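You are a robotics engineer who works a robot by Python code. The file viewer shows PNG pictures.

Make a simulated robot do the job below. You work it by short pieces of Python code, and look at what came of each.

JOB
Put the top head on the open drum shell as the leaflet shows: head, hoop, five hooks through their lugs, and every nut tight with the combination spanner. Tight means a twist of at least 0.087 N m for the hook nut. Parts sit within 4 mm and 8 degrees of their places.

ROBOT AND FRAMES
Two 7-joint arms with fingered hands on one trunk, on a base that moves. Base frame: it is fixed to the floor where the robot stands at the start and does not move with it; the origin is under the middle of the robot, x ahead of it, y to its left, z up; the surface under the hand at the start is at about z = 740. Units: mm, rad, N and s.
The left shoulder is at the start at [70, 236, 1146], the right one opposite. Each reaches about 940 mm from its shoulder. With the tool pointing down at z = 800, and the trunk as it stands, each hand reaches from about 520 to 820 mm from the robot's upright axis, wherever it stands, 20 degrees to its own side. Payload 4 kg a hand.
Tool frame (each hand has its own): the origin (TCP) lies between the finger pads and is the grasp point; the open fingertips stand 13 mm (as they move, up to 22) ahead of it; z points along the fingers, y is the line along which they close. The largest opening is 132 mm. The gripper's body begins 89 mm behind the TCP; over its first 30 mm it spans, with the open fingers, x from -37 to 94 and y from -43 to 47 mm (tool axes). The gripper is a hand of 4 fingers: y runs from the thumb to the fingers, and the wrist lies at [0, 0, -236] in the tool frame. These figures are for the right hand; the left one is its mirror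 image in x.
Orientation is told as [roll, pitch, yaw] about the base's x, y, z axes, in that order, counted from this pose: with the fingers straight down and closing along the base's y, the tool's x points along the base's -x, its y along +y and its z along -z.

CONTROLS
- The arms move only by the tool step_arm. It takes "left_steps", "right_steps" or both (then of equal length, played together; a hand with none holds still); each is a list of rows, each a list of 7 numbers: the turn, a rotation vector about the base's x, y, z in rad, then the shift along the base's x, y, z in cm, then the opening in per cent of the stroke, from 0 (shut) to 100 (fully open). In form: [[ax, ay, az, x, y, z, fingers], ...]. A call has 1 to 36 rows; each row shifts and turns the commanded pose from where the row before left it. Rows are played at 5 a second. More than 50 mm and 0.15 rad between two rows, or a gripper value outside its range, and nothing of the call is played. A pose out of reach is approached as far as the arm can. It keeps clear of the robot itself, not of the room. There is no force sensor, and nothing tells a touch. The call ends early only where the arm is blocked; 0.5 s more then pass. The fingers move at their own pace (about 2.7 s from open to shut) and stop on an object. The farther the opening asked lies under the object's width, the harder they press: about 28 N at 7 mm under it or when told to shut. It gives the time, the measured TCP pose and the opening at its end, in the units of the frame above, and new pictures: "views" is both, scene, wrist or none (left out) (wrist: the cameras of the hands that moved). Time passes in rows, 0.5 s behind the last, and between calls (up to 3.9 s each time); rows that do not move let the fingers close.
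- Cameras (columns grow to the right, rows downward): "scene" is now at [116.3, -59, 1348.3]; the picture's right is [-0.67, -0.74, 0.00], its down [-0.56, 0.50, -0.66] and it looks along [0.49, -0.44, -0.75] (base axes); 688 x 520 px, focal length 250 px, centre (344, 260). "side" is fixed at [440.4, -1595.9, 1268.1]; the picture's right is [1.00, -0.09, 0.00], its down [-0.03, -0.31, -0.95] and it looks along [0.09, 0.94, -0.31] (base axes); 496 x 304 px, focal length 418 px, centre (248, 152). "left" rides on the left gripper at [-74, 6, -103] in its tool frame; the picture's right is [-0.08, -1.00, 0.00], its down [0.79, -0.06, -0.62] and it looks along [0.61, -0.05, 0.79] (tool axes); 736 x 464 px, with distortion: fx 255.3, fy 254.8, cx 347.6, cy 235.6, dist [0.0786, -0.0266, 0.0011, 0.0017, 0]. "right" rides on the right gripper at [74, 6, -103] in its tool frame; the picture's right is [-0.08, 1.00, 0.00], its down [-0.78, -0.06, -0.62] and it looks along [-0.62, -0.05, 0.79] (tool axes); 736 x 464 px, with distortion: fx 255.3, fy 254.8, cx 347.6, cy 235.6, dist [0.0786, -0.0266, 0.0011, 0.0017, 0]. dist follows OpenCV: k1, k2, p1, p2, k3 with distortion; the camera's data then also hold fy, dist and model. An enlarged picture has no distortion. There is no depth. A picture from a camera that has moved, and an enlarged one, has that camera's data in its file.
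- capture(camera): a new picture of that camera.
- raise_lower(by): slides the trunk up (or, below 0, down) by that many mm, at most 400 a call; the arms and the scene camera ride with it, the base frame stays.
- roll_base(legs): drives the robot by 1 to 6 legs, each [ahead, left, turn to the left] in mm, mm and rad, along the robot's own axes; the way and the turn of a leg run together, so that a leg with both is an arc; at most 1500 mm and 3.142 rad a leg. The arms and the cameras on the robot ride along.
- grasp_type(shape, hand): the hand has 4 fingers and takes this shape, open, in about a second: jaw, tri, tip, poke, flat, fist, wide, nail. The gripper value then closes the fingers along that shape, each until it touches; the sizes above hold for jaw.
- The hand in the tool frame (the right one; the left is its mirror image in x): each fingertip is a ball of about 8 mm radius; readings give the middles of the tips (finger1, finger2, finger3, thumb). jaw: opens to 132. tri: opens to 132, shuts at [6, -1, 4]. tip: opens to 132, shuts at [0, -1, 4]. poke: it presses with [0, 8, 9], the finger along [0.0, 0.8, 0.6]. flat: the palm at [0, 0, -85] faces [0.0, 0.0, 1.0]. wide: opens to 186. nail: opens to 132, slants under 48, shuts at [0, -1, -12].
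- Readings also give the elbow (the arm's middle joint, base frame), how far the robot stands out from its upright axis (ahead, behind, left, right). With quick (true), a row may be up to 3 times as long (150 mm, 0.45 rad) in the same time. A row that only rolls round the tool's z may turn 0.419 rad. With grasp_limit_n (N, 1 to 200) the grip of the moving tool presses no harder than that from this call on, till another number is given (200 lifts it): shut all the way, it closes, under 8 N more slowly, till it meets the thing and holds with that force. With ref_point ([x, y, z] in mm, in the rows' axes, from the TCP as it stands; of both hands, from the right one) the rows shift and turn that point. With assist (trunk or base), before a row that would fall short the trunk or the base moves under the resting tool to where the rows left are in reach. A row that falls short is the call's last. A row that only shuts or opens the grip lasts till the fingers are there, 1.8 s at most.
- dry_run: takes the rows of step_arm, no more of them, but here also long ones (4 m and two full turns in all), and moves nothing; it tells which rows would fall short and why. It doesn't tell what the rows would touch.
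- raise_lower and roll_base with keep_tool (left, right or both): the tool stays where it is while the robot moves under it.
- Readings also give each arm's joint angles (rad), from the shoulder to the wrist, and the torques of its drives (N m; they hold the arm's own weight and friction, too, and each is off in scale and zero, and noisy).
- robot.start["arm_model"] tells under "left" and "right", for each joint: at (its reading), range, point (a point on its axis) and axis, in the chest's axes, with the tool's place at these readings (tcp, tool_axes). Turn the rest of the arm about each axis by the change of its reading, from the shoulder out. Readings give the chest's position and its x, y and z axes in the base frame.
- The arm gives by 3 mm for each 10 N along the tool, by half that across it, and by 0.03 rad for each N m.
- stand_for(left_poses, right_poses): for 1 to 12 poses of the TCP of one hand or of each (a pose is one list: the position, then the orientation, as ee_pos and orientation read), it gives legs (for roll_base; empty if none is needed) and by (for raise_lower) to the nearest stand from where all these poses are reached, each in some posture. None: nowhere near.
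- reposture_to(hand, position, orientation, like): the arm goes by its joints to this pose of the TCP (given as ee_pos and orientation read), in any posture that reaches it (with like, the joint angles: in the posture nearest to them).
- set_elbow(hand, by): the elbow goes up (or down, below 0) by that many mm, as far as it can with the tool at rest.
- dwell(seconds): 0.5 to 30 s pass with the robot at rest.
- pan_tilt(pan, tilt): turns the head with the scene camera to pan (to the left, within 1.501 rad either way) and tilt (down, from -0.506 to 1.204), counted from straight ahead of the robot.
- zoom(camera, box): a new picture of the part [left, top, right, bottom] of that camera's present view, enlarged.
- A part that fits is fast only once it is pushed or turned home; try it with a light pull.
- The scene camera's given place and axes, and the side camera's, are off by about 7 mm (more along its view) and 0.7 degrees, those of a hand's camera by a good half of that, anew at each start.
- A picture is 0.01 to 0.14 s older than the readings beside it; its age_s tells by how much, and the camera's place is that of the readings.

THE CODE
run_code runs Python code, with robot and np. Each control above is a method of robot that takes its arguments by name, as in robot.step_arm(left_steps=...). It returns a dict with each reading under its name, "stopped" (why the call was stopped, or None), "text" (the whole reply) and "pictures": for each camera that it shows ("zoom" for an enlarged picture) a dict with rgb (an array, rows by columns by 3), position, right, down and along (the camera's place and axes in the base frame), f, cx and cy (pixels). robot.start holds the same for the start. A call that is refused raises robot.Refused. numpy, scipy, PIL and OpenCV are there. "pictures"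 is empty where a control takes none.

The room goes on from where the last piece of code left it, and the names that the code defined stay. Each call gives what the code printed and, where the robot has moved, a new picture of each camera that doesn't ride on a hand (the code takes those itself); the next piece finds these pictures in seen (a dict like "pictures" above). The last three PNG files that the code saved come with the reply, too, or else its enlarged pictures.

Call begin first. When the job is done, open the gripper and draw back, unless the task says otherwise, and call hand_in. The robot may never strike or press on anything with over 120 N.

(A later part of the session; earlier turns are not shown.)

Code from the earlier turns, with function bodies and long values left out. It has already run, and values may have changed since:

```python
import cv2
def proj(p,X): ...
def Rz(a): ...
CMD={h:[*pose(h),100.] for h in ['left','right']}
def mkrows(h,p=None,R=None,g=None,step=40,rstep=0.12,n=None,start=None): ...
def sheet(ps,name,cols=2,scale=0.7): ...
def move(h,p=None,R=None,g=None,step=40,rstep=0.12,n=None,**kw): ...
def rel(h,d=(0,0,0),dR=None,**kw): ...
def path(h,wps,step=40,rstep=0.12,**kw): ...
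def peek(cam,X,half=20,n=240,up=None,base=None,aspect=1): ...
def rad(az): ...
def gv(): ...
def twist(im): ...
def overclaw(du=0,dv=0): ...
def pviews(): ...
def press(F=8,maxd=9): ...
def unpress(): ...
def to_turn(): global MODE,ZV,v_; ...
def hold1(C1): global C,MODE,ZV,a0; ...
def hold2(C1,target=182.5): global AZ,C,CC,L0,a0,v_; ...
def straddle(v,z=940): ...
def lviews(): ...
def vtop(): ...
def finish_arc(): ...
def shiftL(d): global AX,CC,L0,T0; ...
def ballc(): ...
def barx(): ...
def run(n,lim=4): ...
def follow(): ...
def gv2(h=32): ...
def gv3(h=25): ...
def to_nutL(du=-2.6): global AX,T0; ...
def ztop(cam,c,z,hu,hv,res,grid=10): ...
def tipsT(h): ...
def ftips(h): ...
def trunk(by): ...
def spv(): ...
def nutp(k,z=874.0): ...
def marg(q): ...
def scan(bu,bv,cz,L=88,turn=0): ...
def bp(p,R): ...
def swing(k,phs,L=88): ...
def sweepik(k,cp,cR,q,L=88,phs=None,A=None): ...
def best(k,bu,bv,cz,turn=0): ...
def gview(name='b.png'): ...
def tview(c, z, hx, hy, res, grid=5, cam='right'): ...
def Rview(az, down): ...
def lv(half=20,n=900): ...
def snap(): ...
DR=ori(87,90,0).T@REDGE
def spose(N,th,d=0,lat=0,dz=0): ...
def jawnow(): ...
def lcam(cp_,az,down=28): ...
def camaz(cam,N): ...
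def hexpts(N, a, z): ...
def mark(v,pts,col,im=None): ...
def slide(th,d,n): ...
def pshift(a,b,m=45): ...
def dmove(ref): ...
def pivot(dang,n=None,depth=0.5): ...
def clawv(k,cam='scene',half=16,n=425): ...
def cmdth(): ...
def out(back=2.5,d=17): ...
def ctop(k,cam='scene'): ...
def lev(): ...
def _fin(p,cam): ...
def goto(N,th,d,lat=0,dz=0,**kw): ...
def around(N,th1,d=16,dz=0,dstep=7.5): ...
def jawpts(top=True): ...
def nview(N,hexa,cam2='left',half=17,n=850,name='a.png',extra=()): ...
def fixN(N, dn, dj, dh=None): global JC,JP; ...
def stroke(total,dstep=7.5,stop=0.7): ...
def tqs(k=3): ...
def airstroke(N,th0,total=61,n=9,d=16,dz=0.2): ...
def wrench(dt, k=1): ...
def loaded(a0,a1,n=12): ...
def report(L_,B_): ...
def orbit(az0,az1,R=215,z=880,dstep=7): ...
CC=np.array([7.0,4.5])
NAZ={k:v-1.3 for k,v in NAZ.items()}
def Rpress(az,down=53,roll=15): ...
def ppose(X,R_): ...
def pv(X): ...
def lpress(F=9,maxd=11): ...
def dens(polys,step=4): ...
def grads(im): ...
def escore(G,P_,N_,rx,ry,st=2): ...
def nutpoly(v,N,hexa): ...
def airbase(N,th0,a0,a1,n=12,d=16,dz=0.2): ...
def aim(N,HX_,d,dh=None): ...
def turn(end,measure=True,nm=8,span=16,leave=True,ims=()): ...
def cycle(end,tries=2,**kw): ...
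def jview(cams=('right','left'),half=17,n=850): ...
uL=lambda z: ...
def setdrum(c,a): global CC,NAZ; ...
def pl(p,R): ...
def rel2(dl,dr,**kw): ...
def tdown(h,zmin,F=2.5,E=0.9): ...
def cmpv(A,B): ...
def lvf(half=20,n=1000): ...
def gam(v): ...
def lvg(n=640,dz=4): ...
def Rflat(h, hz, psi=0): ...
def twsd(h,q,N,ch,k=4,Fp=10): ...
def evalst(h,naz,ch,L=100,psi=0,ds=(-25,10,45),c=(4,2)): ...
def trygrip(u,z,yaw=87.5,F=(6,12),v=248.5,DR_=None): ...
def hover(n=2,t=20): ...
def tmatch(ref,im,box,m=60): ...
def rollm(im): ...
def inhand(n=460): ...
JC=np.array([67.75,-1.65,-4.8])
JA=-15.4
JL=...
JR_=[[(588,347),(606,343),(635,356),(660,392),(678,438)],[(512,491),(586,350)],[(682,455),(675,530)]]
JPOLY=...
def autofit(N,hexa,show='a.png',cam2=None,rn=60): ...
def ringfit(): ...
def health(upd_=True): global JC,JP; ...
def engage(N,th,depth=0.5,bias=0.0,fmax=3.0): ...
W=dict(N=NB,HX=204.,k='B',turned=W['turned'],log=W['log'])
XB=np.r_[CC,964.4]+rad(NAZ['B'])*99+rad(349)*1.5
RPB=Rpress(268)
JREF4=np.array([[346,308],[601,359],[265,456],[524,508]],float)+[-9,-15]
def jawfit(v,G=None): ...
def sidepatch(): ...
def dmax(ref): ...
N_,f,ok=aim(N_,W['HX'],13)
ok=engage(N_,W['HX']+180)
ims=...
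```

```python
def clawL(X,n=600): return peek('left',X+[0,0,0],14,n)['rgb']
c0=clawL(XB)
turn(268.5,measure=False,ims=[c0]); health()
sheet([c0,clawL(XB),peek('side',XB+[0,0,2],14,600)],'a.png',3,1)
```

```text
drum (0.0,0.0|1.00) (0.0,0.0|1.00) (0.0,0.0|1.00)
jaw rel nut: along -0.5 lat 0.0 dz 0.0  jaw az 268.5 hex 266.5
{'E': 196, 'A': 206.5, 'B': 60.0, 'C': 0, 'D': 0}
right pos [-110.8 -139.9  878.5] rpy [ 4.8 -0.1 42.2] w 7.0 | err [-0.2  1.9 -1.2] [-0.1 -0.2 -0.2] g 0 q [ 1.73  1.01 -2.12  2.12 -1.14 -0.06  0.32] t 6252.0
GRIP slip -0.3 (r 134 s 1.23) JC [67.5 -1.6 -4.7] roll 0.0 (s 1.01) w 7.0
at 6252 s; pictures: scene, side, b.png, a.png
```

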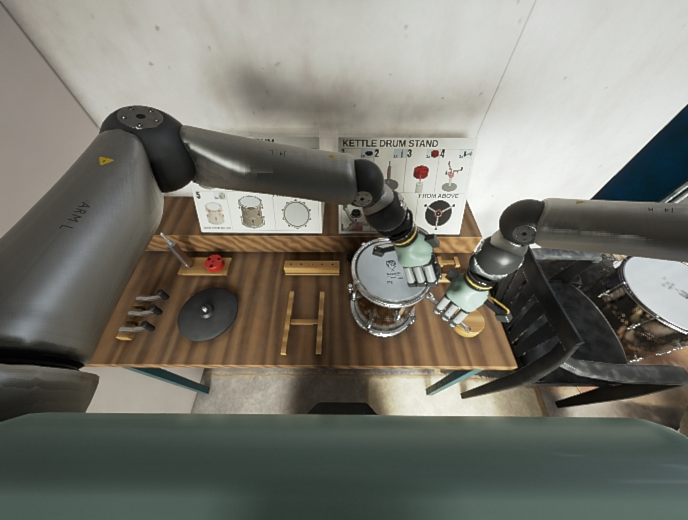

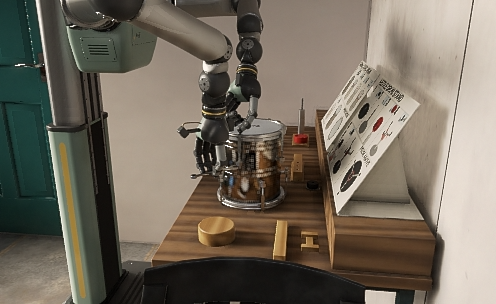

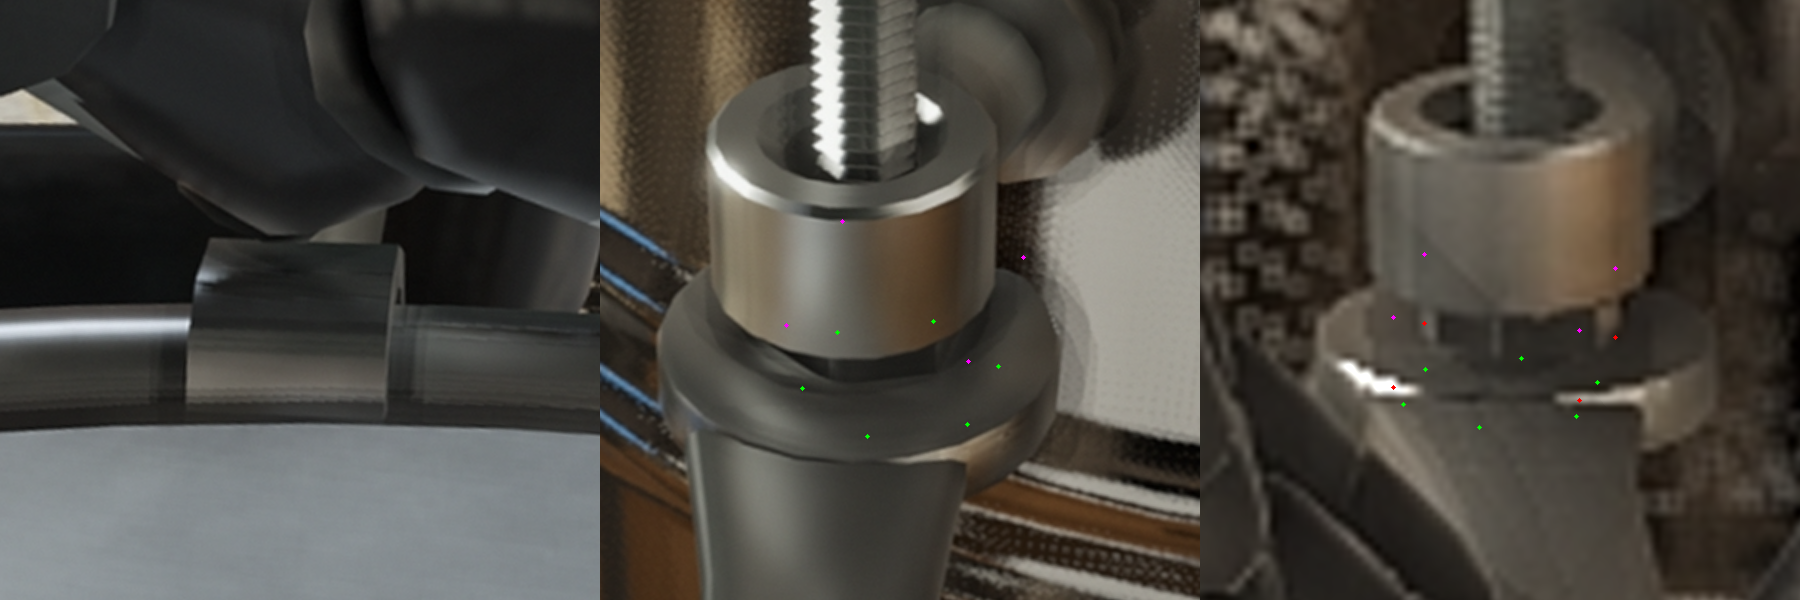

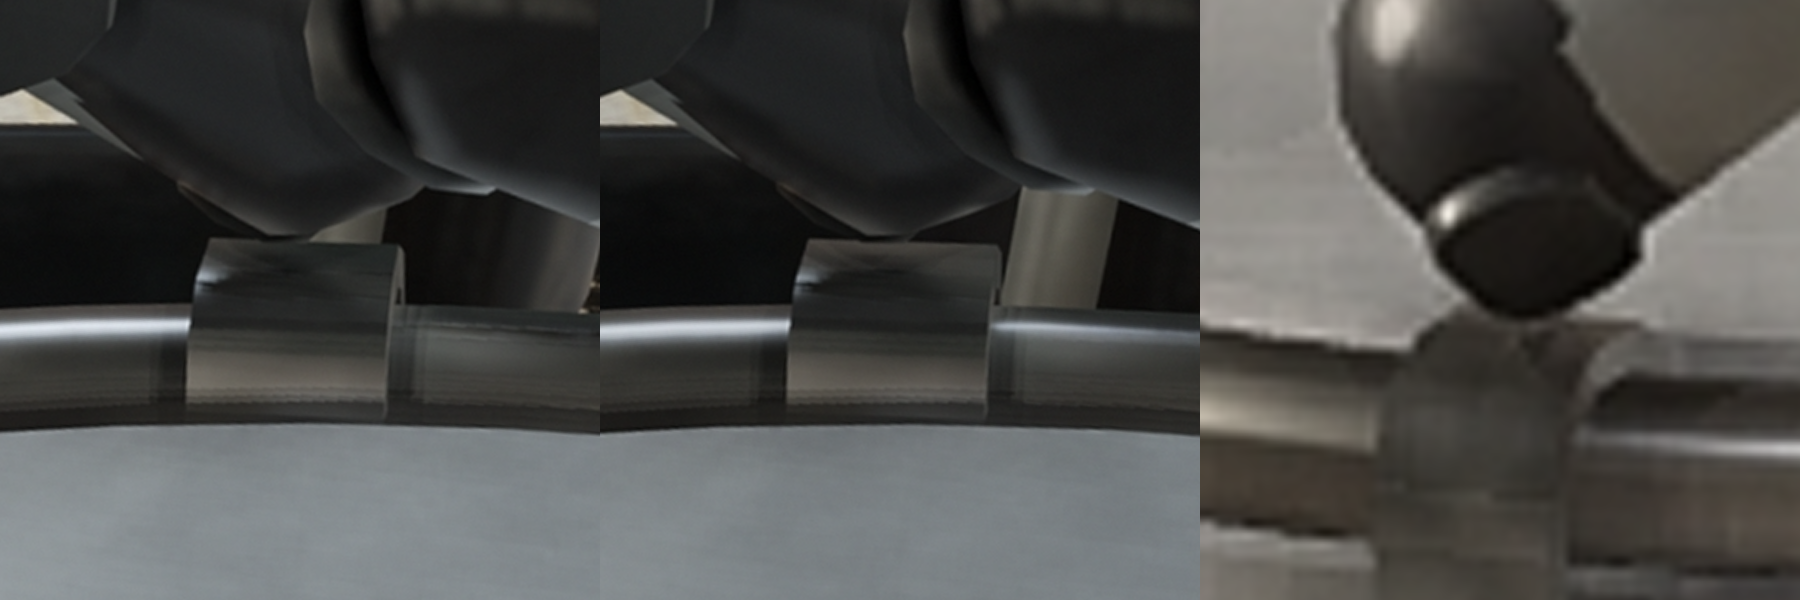

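```python
PD=-1.0
def pivot(dang,n=None,depth=None):
    depth=PD if depth is None else depth
    p0,R0_=CMD['right'][0].copy(),CMD['right'][1].copy(); x_=-(R0_@DR.T)[:,0]; yw=np.degrees(np.arctan2(x_[1],x_[0])); X_=p0+Rz(yw)@JC+rad(yw+JA)*depth
    n=max(1,int(np.ceil(abs(dang)/3))) if n is None else n
    path('right',[(X_+Rz(dang*(i+1)/n)@(p0-X_),Rz(dang*(i+1)/n)@R0_,None,1) for i in range(n)],q=True)
W['N']=W['N']+[0,0,0.5]+rad(222)*0.65
cycle(268.5,measure=False); health(); sheet([clawL(XB)],'a.png',1,1)
```

```text
fit jaw (-2, 2) 1.40/0.37 roll 0.2 nut (0, 12) 1.23/0.33 da 0
dN [-0.6 -0.6  0. ] dJ [ 0.   0.1 -0.1] JC [67.5 -1.6 -4.8] -> jaw rel nut [-13.2   0.3  -0.1]
fit jaw (0, 0) 1.38/0.37 roll -0.2 nut (-4, -12) 1.28/0.33 da 0
dN [0.5 0.7 0. ] dJ [0. 0. 0.] JC [67.5 -1.6 -4.8] -> jaw rel nut [-13.7  -0.4   0. ]
sight 16.7 halfway: push -0.5 side -0.1 drum 0.0
in: push -0.2 side 0.0 drum 0.0
drum (0.0,0.0|1.00) (0.0,0.0|1.00) (0.0,0.0|1.00)
jaw rel nut: along 0.3 lat 1.3 dz 0.0  jaw az 268.5 hex 266.5
{'E': 196, 'A': 206.5, 'B': 120.0, 'C': 0, 'D': 0}
right pos [-110.8 -138.4  879.9] rpy [ 4.7 -0.2 42.3] w 6.9 | err [ 0.   4.2 -0.9] [-0.1 -0.3 -0.1] g 0 q [ 1.74  1.01 -2.13  2.12 -1.13 -0.06  0.32] t 6266.1
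GRIP slip -0.3 (r 132 s 1.24) JC [67.5 -1.6 -4.8] roll -0.3 (s 1.03) w 6.9
at 6266 s; pictures: scene, side, b.png, a.png
```

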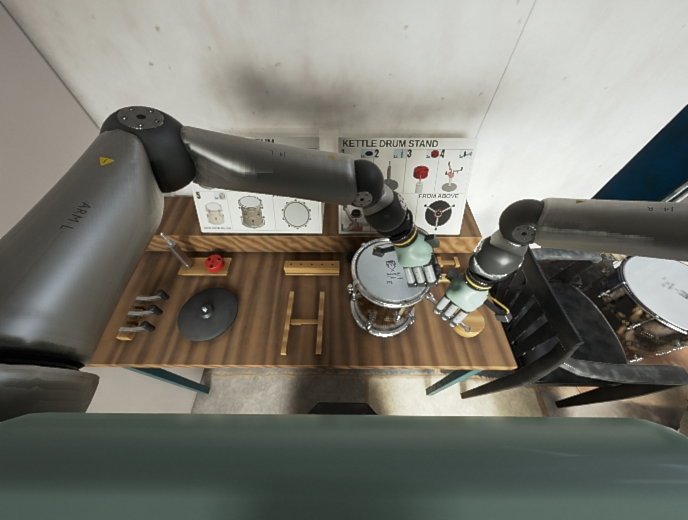

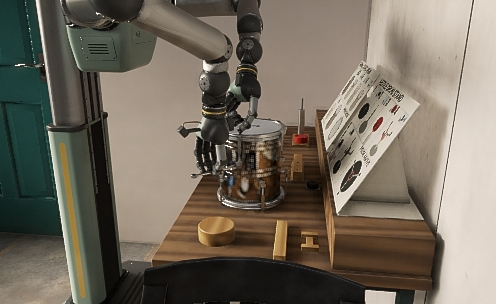

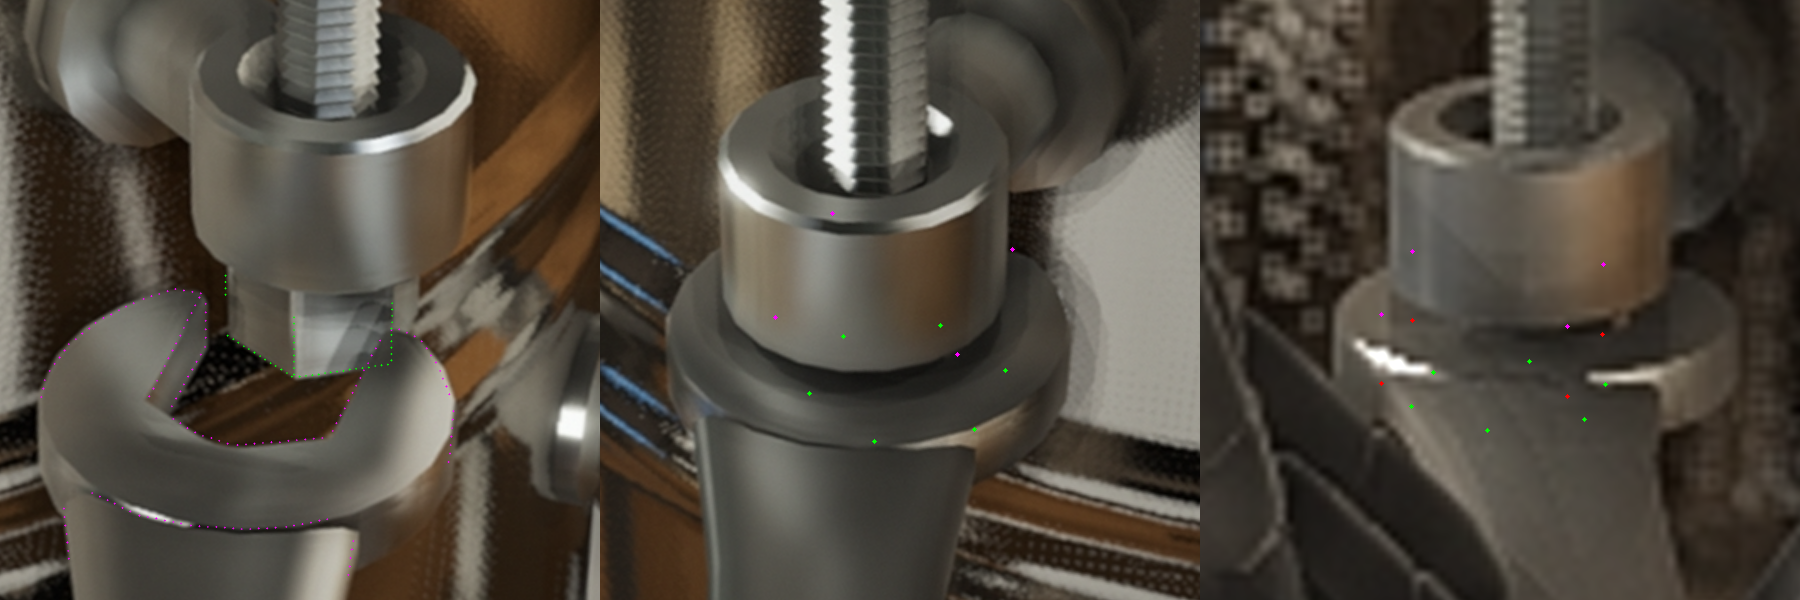

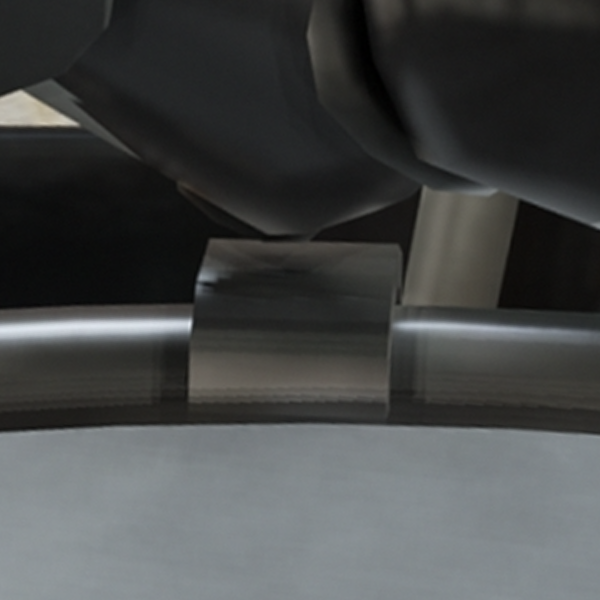

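```python
W['N']=W['N']+[0,0,-0.3]-rad(222)*0.4
cycle(268.5); health(); sheet([clawL(XB)],'a.png',1,1)
```

```text
fit jaw (0, 2) 1.35/0.37 roll 0.0 nut (16, 16) 1.24/0.34 da -3
dN [-0.4 -1.2  0. ] dJ [-0.   0.  -0.1] JC [67.5 -1.6 -4.9] -> jaw rel nut [-13.1   0.9  -0.1]
fit jaw (0, 0) 1.33/0.37 roll -0.3 nut (-8, 0) 1.26/0.33 da 0
dN [-0.2  0.2  0. ] dJ [-0.  0.  0.] JC [67.5 -1.6 -4.9] -> jaw rel nut [-12.9  -0.3   0. ]
sight 16.6 halfway: push 0.4 side 0.5 drum 0.0
in: push 0.5 side 0.2 drum 0.0
drum (0.0,0.0|1.00) (0.0,0.0|1.00) (0.0,0.0|0.99)
jaw rel nut: along 0.3 lat 1.3 dz 0.0  jaw az 268.5 hex 266.5
{'E': 196, 'A': 206.5, 'B': 180.0, 'C': 0, 'D': 0}
F [1.15 2.93 0.05] tilt [0.025 0.03 ] TWIST 0.161 +- 0.021 | dt [ 0.789 -1.368  1.074  0.329  0.995  0.277 -0.048]
right pos [-109.2 -139.1  880.3] rpy [ 4.8 -0.1 42.4] w 6.9 | err [ 1.9  4.3 -0.3] [-0.1 -0.2  0. ] g 0 q [ 1.68  1.02 -2.06  2.11 -1.17 -0.08  0.3 ] t 6290.6
GRIP slip -0.3 (r 134 s 1.25) JC [67.5 -1.  -6. ] roll -1.0 (s 0.88) w 6.9
at 6291 s; pictures: scene, side, b.png, a.png
```

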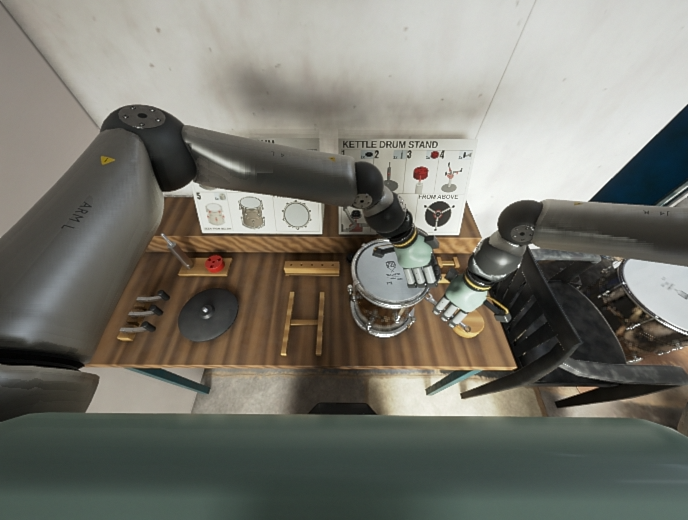

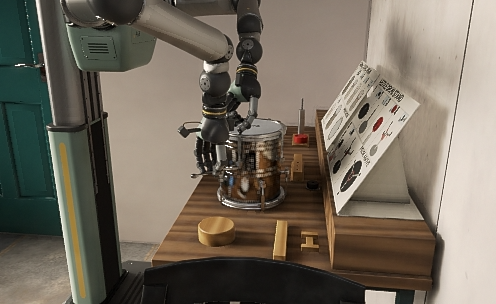

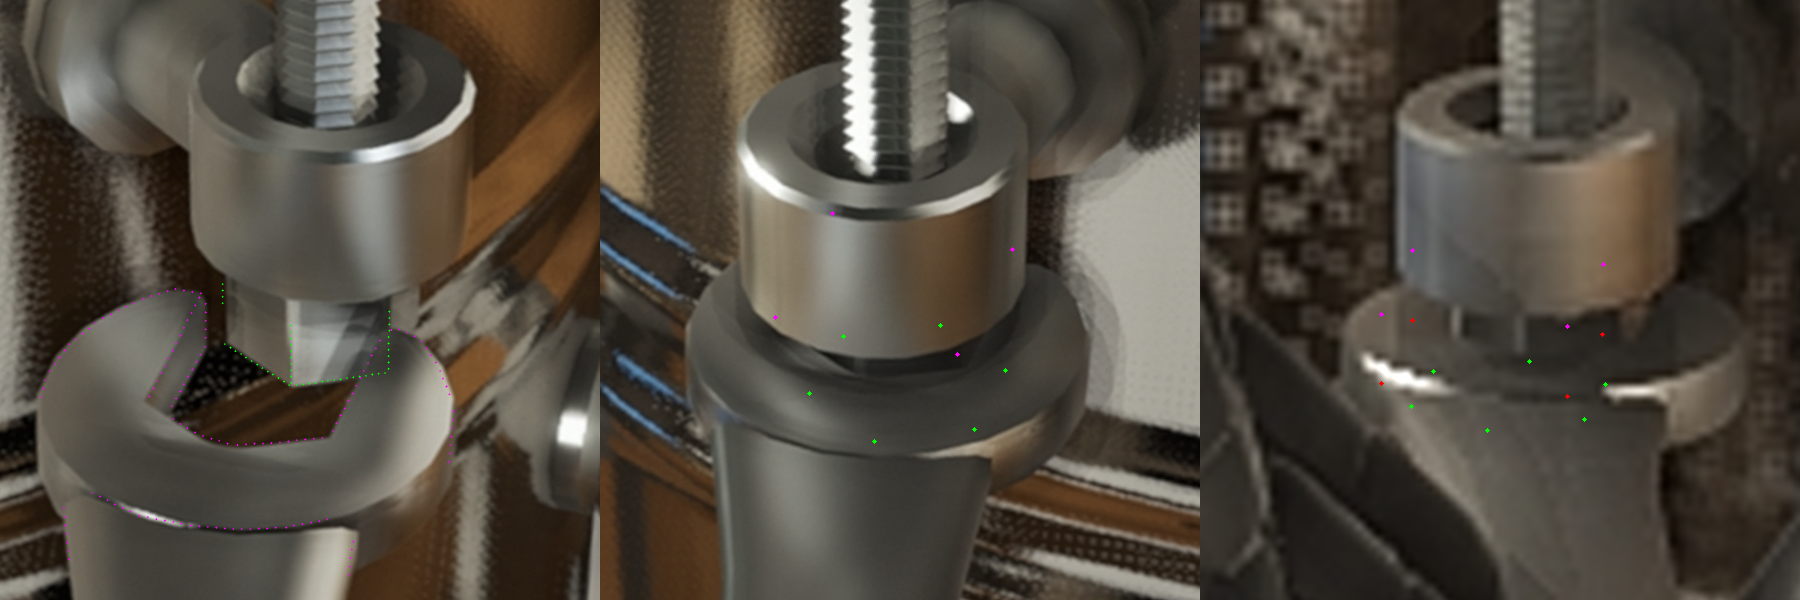

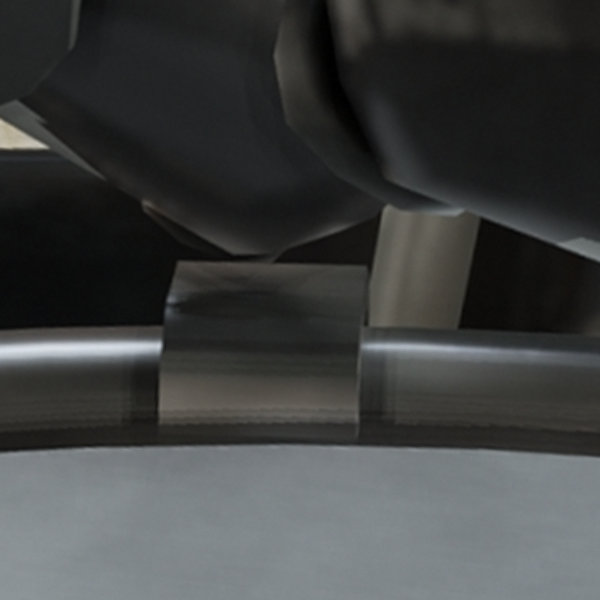

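```python
WS={'B':dict(N=W['N'].copy(),HX=W['HX'])}
rel('left',[0,0,12],step=4,q=True); rel('left',[0,25,25],step=15,q=True)
goto(W['N'],W['HX']+180,40,n=3); orbit(243,318,R=215)
health(); NC=nutp('C',875.4)+[1,-1,0]
v=peek('right',NC+[0,0,5],20,800); print(camaz('right',NC))
sheet([mark(v,hexpts(NC,camaz('right',NC),NC[2]-3.7),(0,255,0)),peek('side',NC+[0,0,5],20,800),ctop('B'),ctop('C')],'a.png',2,1)
```

```text
right pos [ 131.1 -125.5  879.1] rpy [  4.7  -0.2 137.9] w 6.6 | err [ 0.   4.6 -0.9] [ 0.4 -0.  -0.1] g 0 q [ 1.66  0.37 -2.19  1.04 -1.18  0.35 -1.7 ] t 6297.1
GRIP slip -0.4 (r 134 s 1.31) JC [67.4 -1.1 -6.2] roll -0.7 (s 0.88) w 6.6
313.3784997473459
at 6297 s; pictures: scene, side, a.png
```

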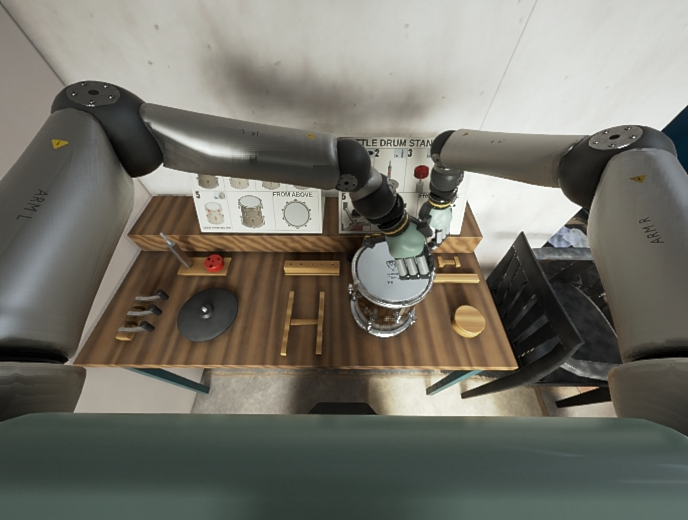

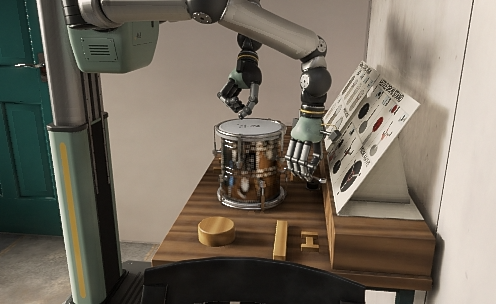

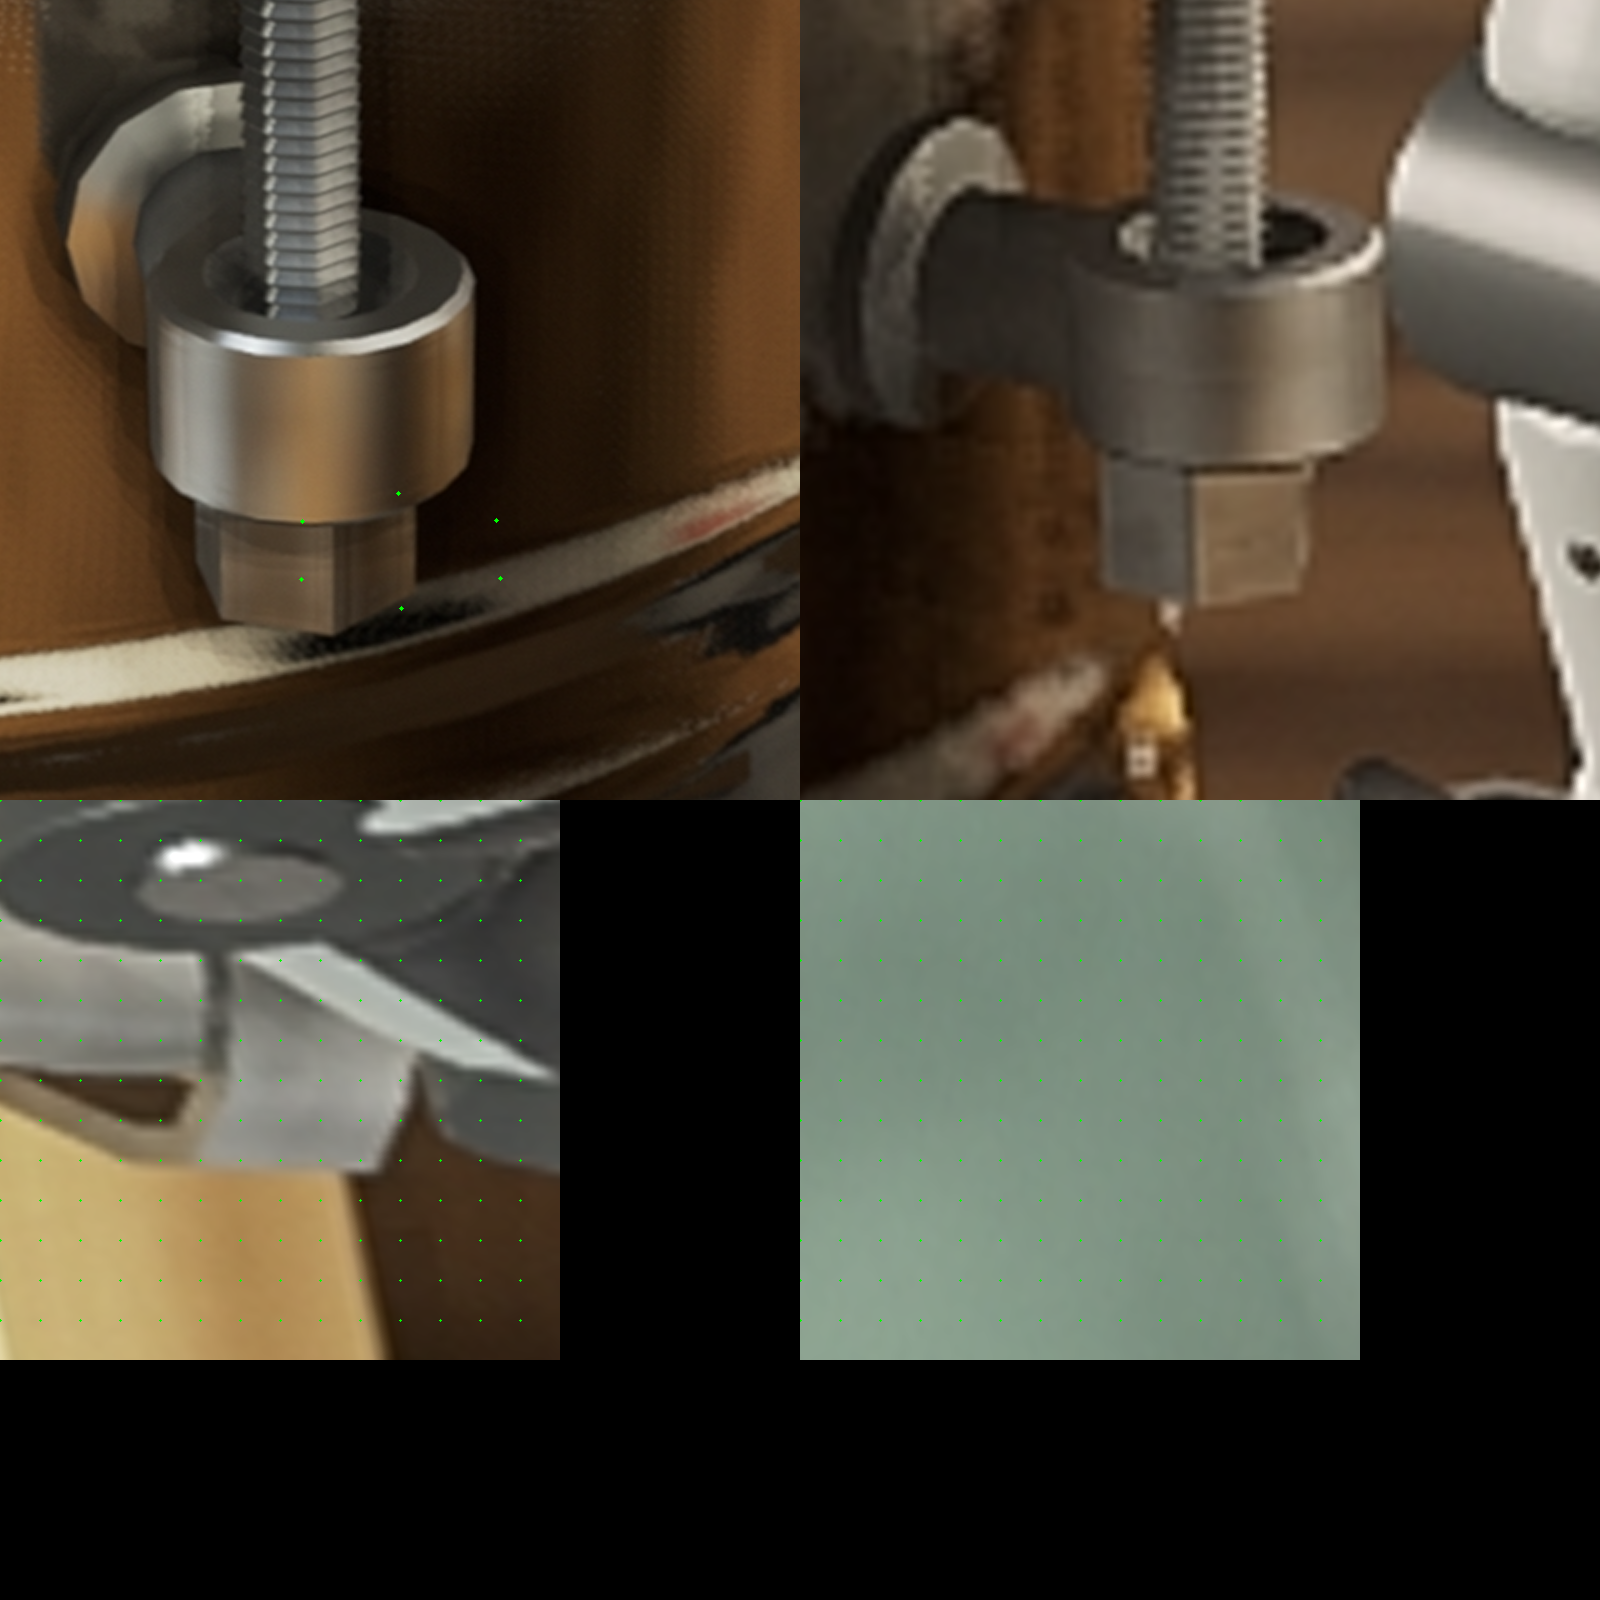

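```python
NC=NC-4.7*rad(43.4)+2.5*rad(313.4); W=dict(N=NC,HX=327.,k='C',turned=W['turned'],log=W['log'])
rows=[];st=CMD['right']
for a_,d_ in ((327,20),(327,0),(357,0),(357,16),(325,16),(295,16),(295,0)):
    rr,st=mkrows('right',*spose(NC,a_+180,d_),start=st); rows+=rr
print(robot.dry_run(right_steps=rows)['text'][:300])
NAIL=RPB.T@(XB+[0,0,3.4]+rad(88)*1.5-np.array([-46.2,-79.4,985.0])); print(NAIL)
RPC=Rpress(338); XC=np.r_[CC,964.4]+rad(NAZ['C'])*99
move('left',XC+[-20,15,40]-RPC@NAIL,RPC,step=20,rstep=0.1); move('left',XC+[0,0,9]-RPC@NAIL,RPC,step=10); pv(XC)
```

```text
every row is in reach
right fingertips at the last pose, as now bent (base frame): [[675.0, -587.0, 876.0], [664.0, -567.0, 876.0], [654.0, -546.0, 876.0], [686.0, -556.0, 876.0]]
[-7.953  1.504 15.455]
left pos [  35.4  -17.7 1020.3] rpy [-10.8  35.5 139.4] w 0.0 | err [ 0.2  0.7 -1.3] [-0.1  0.2 -0.2] g 100 q [ 1.77 -0.05 -1.76  1.71 -1.21 -0.47  1.09] t 6300.3
left pos [ 54.4 -34.5 988.9] rpy [-10.9  35.5 139.4] w 0.0 | err [-0.8 -1.1 -1.7] [-0.   0.1 -0.1] g 100 q [ 1.72 -0.1  -1.82  1.58 -1.12 -0.48  1.  ] t 6301.7
at 6302 s; pictures: scene, side, a.png
```

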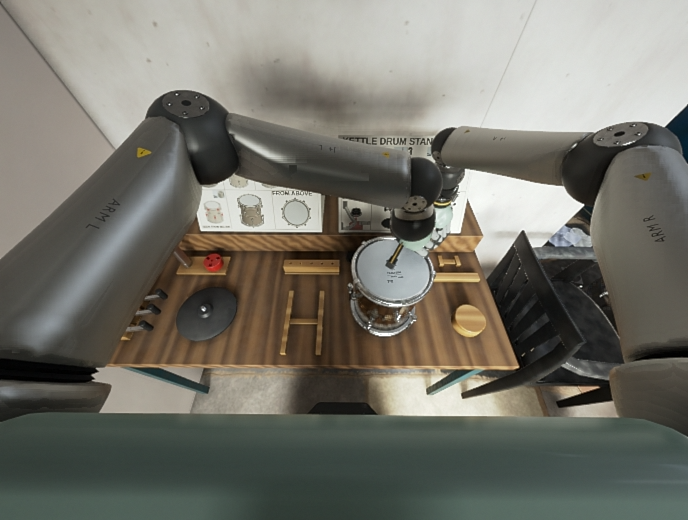

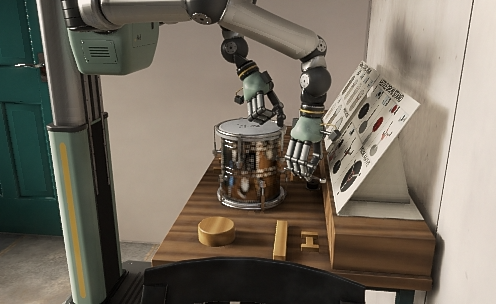

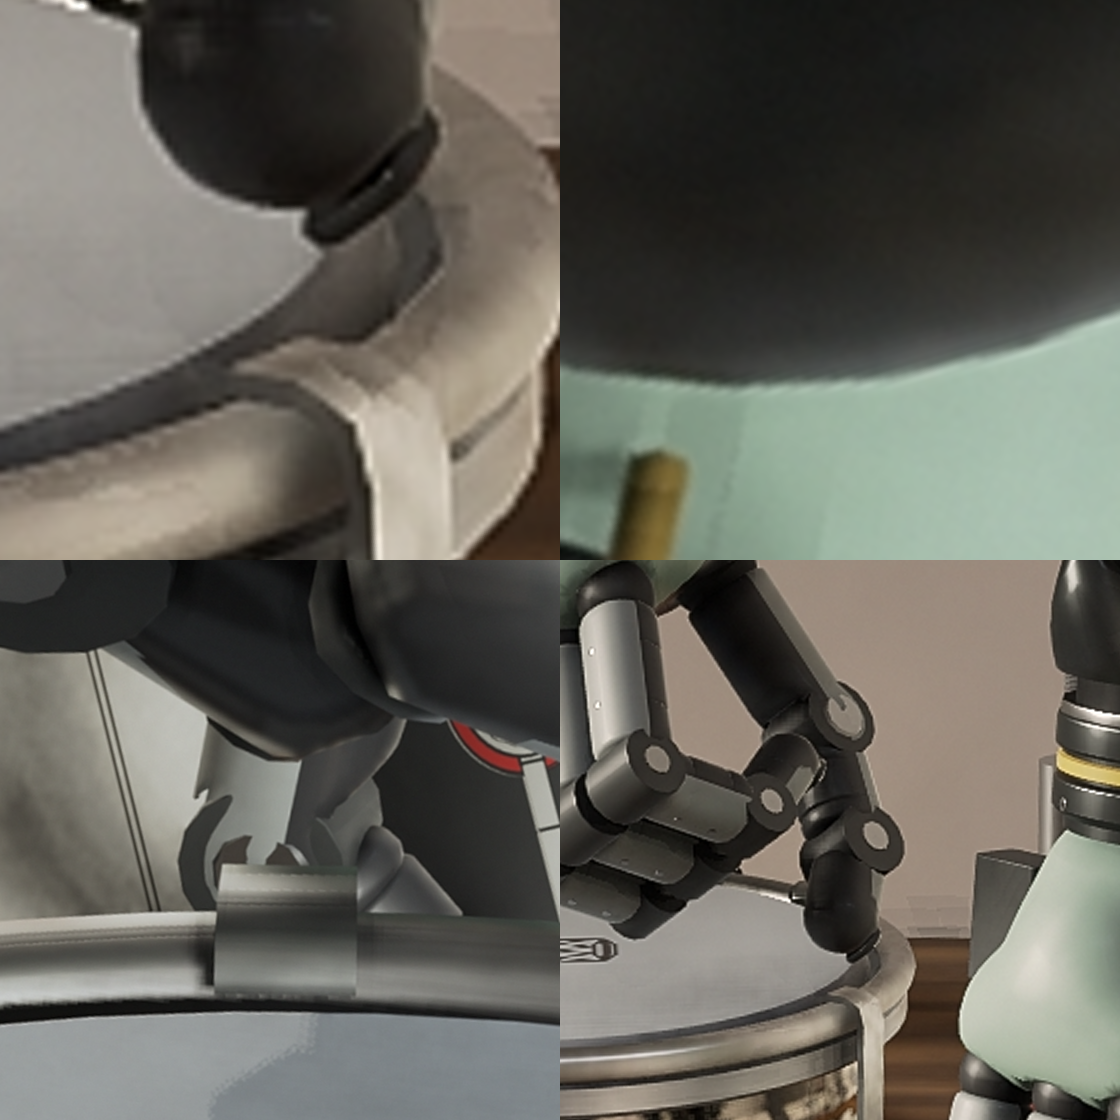

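```python
rel('left',rad(158)*1.8+[0,0,-5.5],n=2,q=True); lpress(10,10)
def pivot(dang,n=None,depth=None):
    depth=PD if depth is None else depth
    p0,R0_=CMD['right'][0].copy(),CMD['right'][1].copy(); x_=-(R0_@DR.T)[:,0]; yw=np.degrees(np.arctan2(x_[1],x_[0])); X_=p0+Rz(yw)@JC+rad(yw+JA)*depth
    n=max(1,int(np.ceil(abs(dang)/3))) if n is None else n
    path('right',[(X_+Rz(dang*(i+1)/n)@(p0-X_)+[0,0,-SINK*max(dang,0)*(i+1)/n/60],Rz(dang*(i+1)/n)@R0_,None,1) for i in range(n)],q=True)
SINK=1.5
around(NC,327+180,d=19); health()
N_,f,ok=aim(W['N'],W['HX'],17); ims=[cv2.resize(f['im'],(640,640))]
N_,f,ok=aim(N_,W['HX'],14); ims+=[cv2.resize(f['im'],(640,640))]+[nview(N_,W['HX'],cam2='side',n=640,name=None)[1],peek('side',XC+[0,0,4],18,640),peek('side',N_+[90,0,30],100,640),clawL(XC,640)]
sheet(ims,'a.png',3,1)
```

```text
982.0 f 2.6 | 982.2 f 3.6 | 979.9 f 4.2 | 980.2 f 7.3 | 980.0 f 9.3 | 
right pos [143.3 -71.3 881.4] rpy [  5.   -0.2 162.4] w 6.6 | err [-0.3  3.9 -0.2] [0.1 0.2 0. ] g 0 q [ 1.68  0.24 -2.22  1.01 -1.16  0.37 -2.02] t 6306.3
GRIP slip -0.1 (r 130 s 1.28) JC [67.6 -1.2 -6.5] roll -0.8 (s 0.82) w 6.6
fit jaw (0, -2) 1.12/0.29 roll -0.3 nut (28, -14) 1.36/0.39 da 0
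dN [-0.6  1.4  0. ] dJ [-0.  -0.   0.1] JC [67.6 -1.2 -6.4] -> jaw rel nut [-18.3   0.8   0.1]
fit jaw (0, 0) 1.18/0.33 roll -0.5 nut (16, 2) 1.13/0.37 da 0
dN [0.3 0.6 0. ] dJ [0. 0. 0.] JC [67.6 -1.2 -6.4] -> jaw rel nut [-14.1   0.7   0. ]
jaw rel nut: along -14.1 lat 0.7 dz 0.0  jaw az 327.0 hex 327.0
at 6308 s; pictures: scene, side, a.png
```

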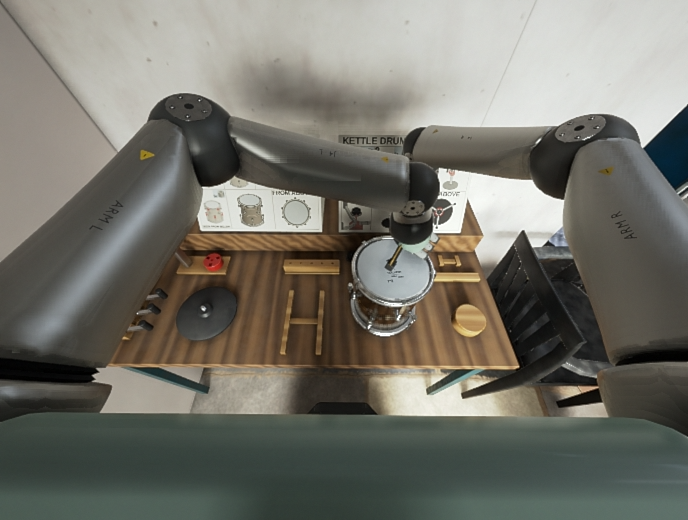

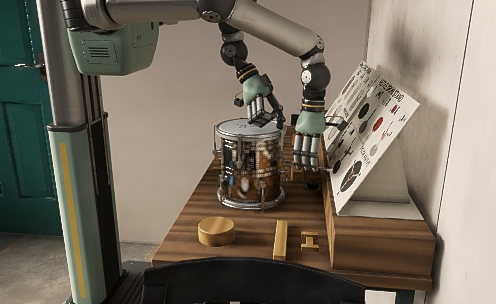

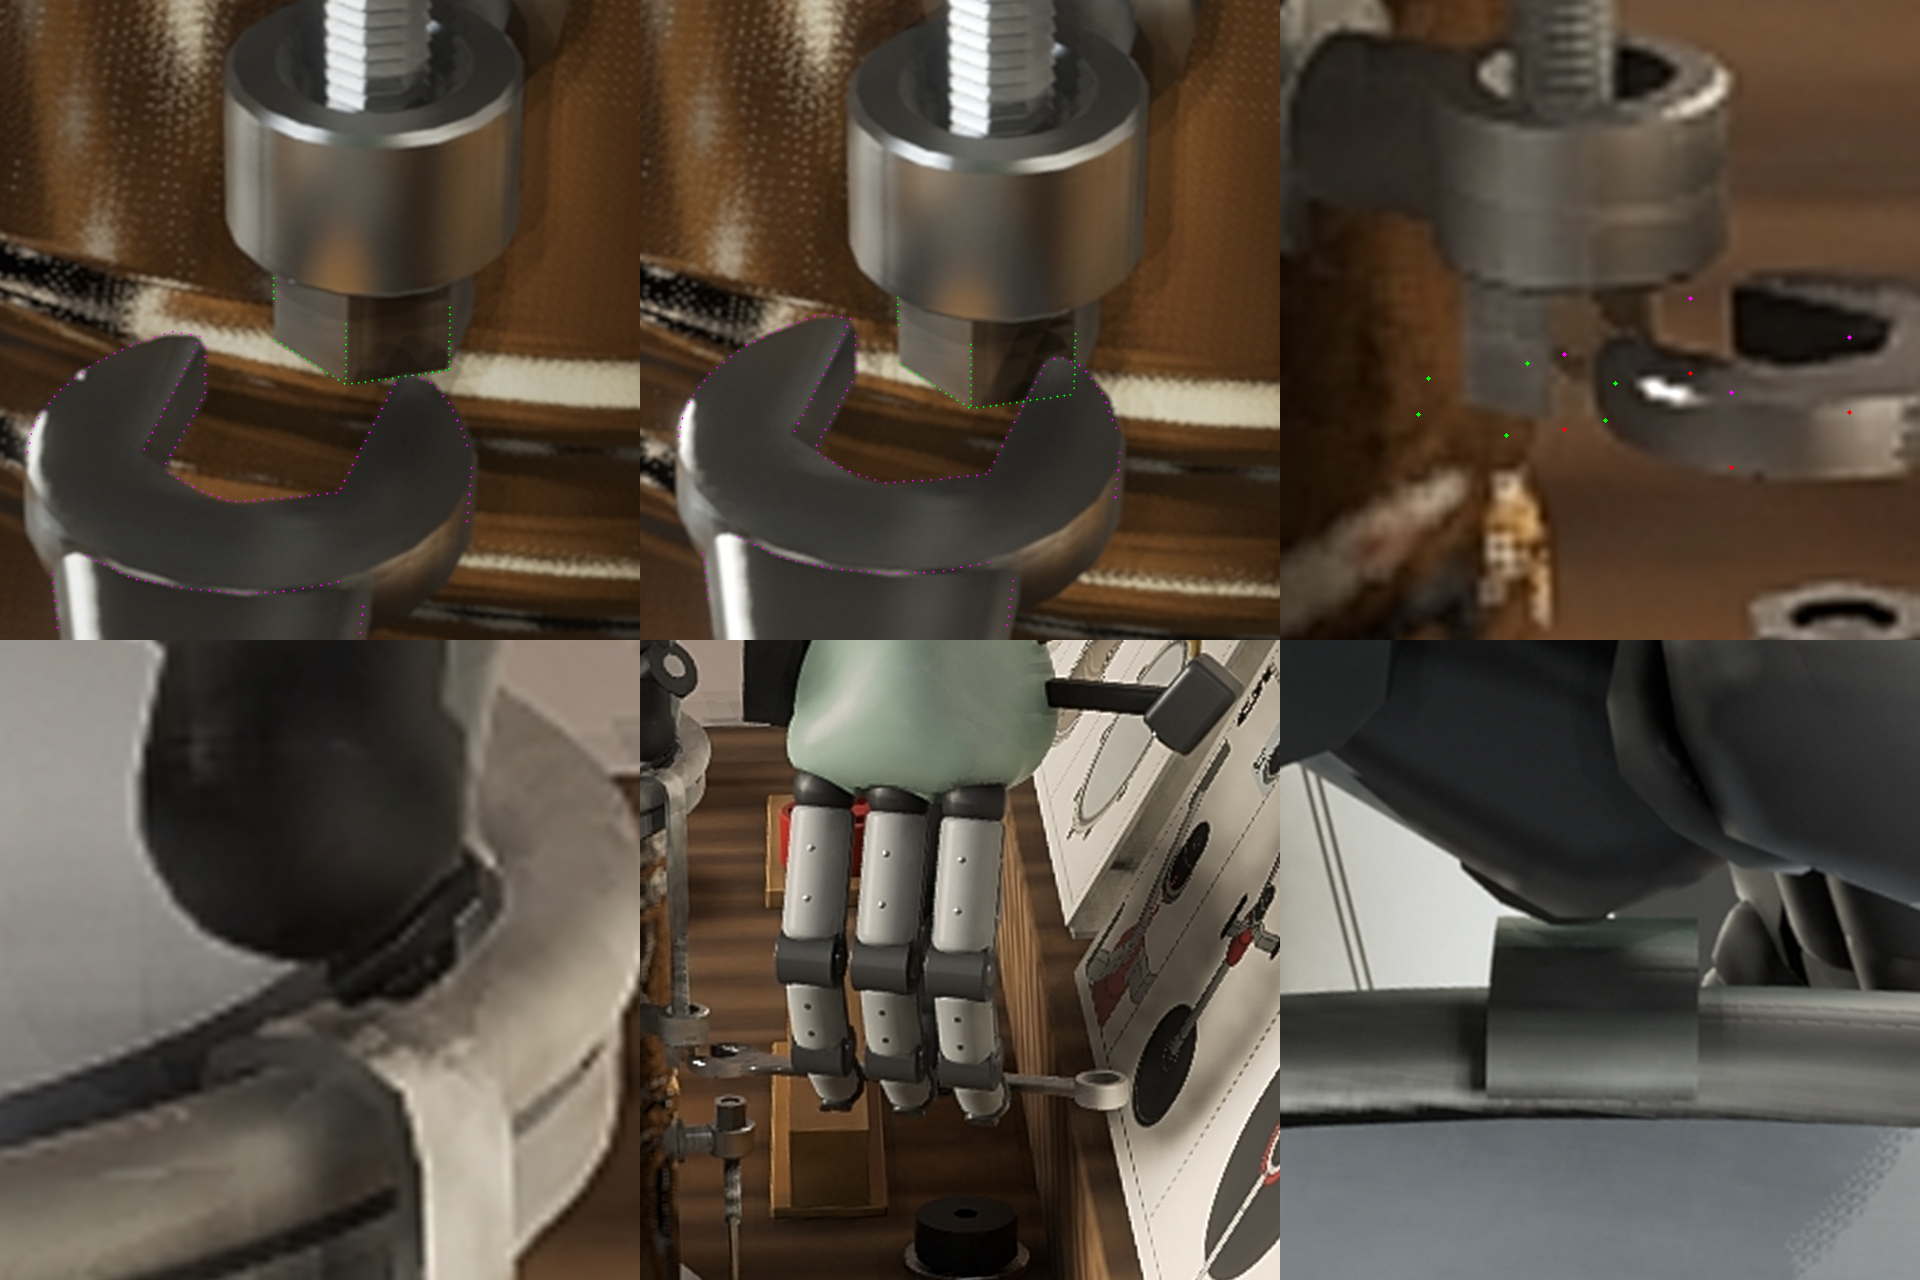

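```python
W['N']=N_+[0,0,0.3]; SINK=3.5
cycle(357,measure=False); health(); sheet([clawL(XC)],'a.png',1,1)
```

```text
fit jaw (0, 0) 1.09/0.33 roll -0.7 nut (-20, 0) 1.23/0.36 da 0
dN [-0.2 -0.8  0. ] dJ [ 0. -0.  0.] JC [67.6 -1.2 -6.4] -> jaw rel nut [-13.8  -0.8   0. ]
fit jaw (-2, 2) 1.10/0.33 roll -0.7 nut (-6, 20) 0.98/0.31 da 0
dN [ 1.2 -0.6  0. ] dJ [-0.   0.1 -0.1] JC [67.6 -1.1 -6.5] -> jaw rel nut [-11.7   0.2  -0.1]
sight 19.2 halfway: push -0.2 side -0.2 drum 0.0
in: push 0.2 side -0.3 drum 0.0
drum (0.0,0.0|0.99) (-0.2,0.0|0.98) (-0.2,0.0|0.98)
jaw rel nut: along -0.3 lat 0.7 dz -1.8  jaw az 357.0 hex 355.0
{'E': 196, 'A': 206.5, 'B': 180.0, 'C': 28.5, 'D': 0}
right pos [ 115.8 -104.9  880.1] rpy [  4.5  -0.3 130.8] w 7.7 | err [ 1.9  2.4 -2.1] [ 0.6 -0.1 -0.1] g 0 q [ 1.64  0.41 -2.04  1.12 -1.27  0.25 -1.56] t 6321.2
GRIP slip -0.1 (r 130 s 1.28) JC [67.7 -2.5 -6.5] roll 0.3 (s 0.93) w 7.7
at 6321 s; pictures: scene, side, b.png, a.png
```

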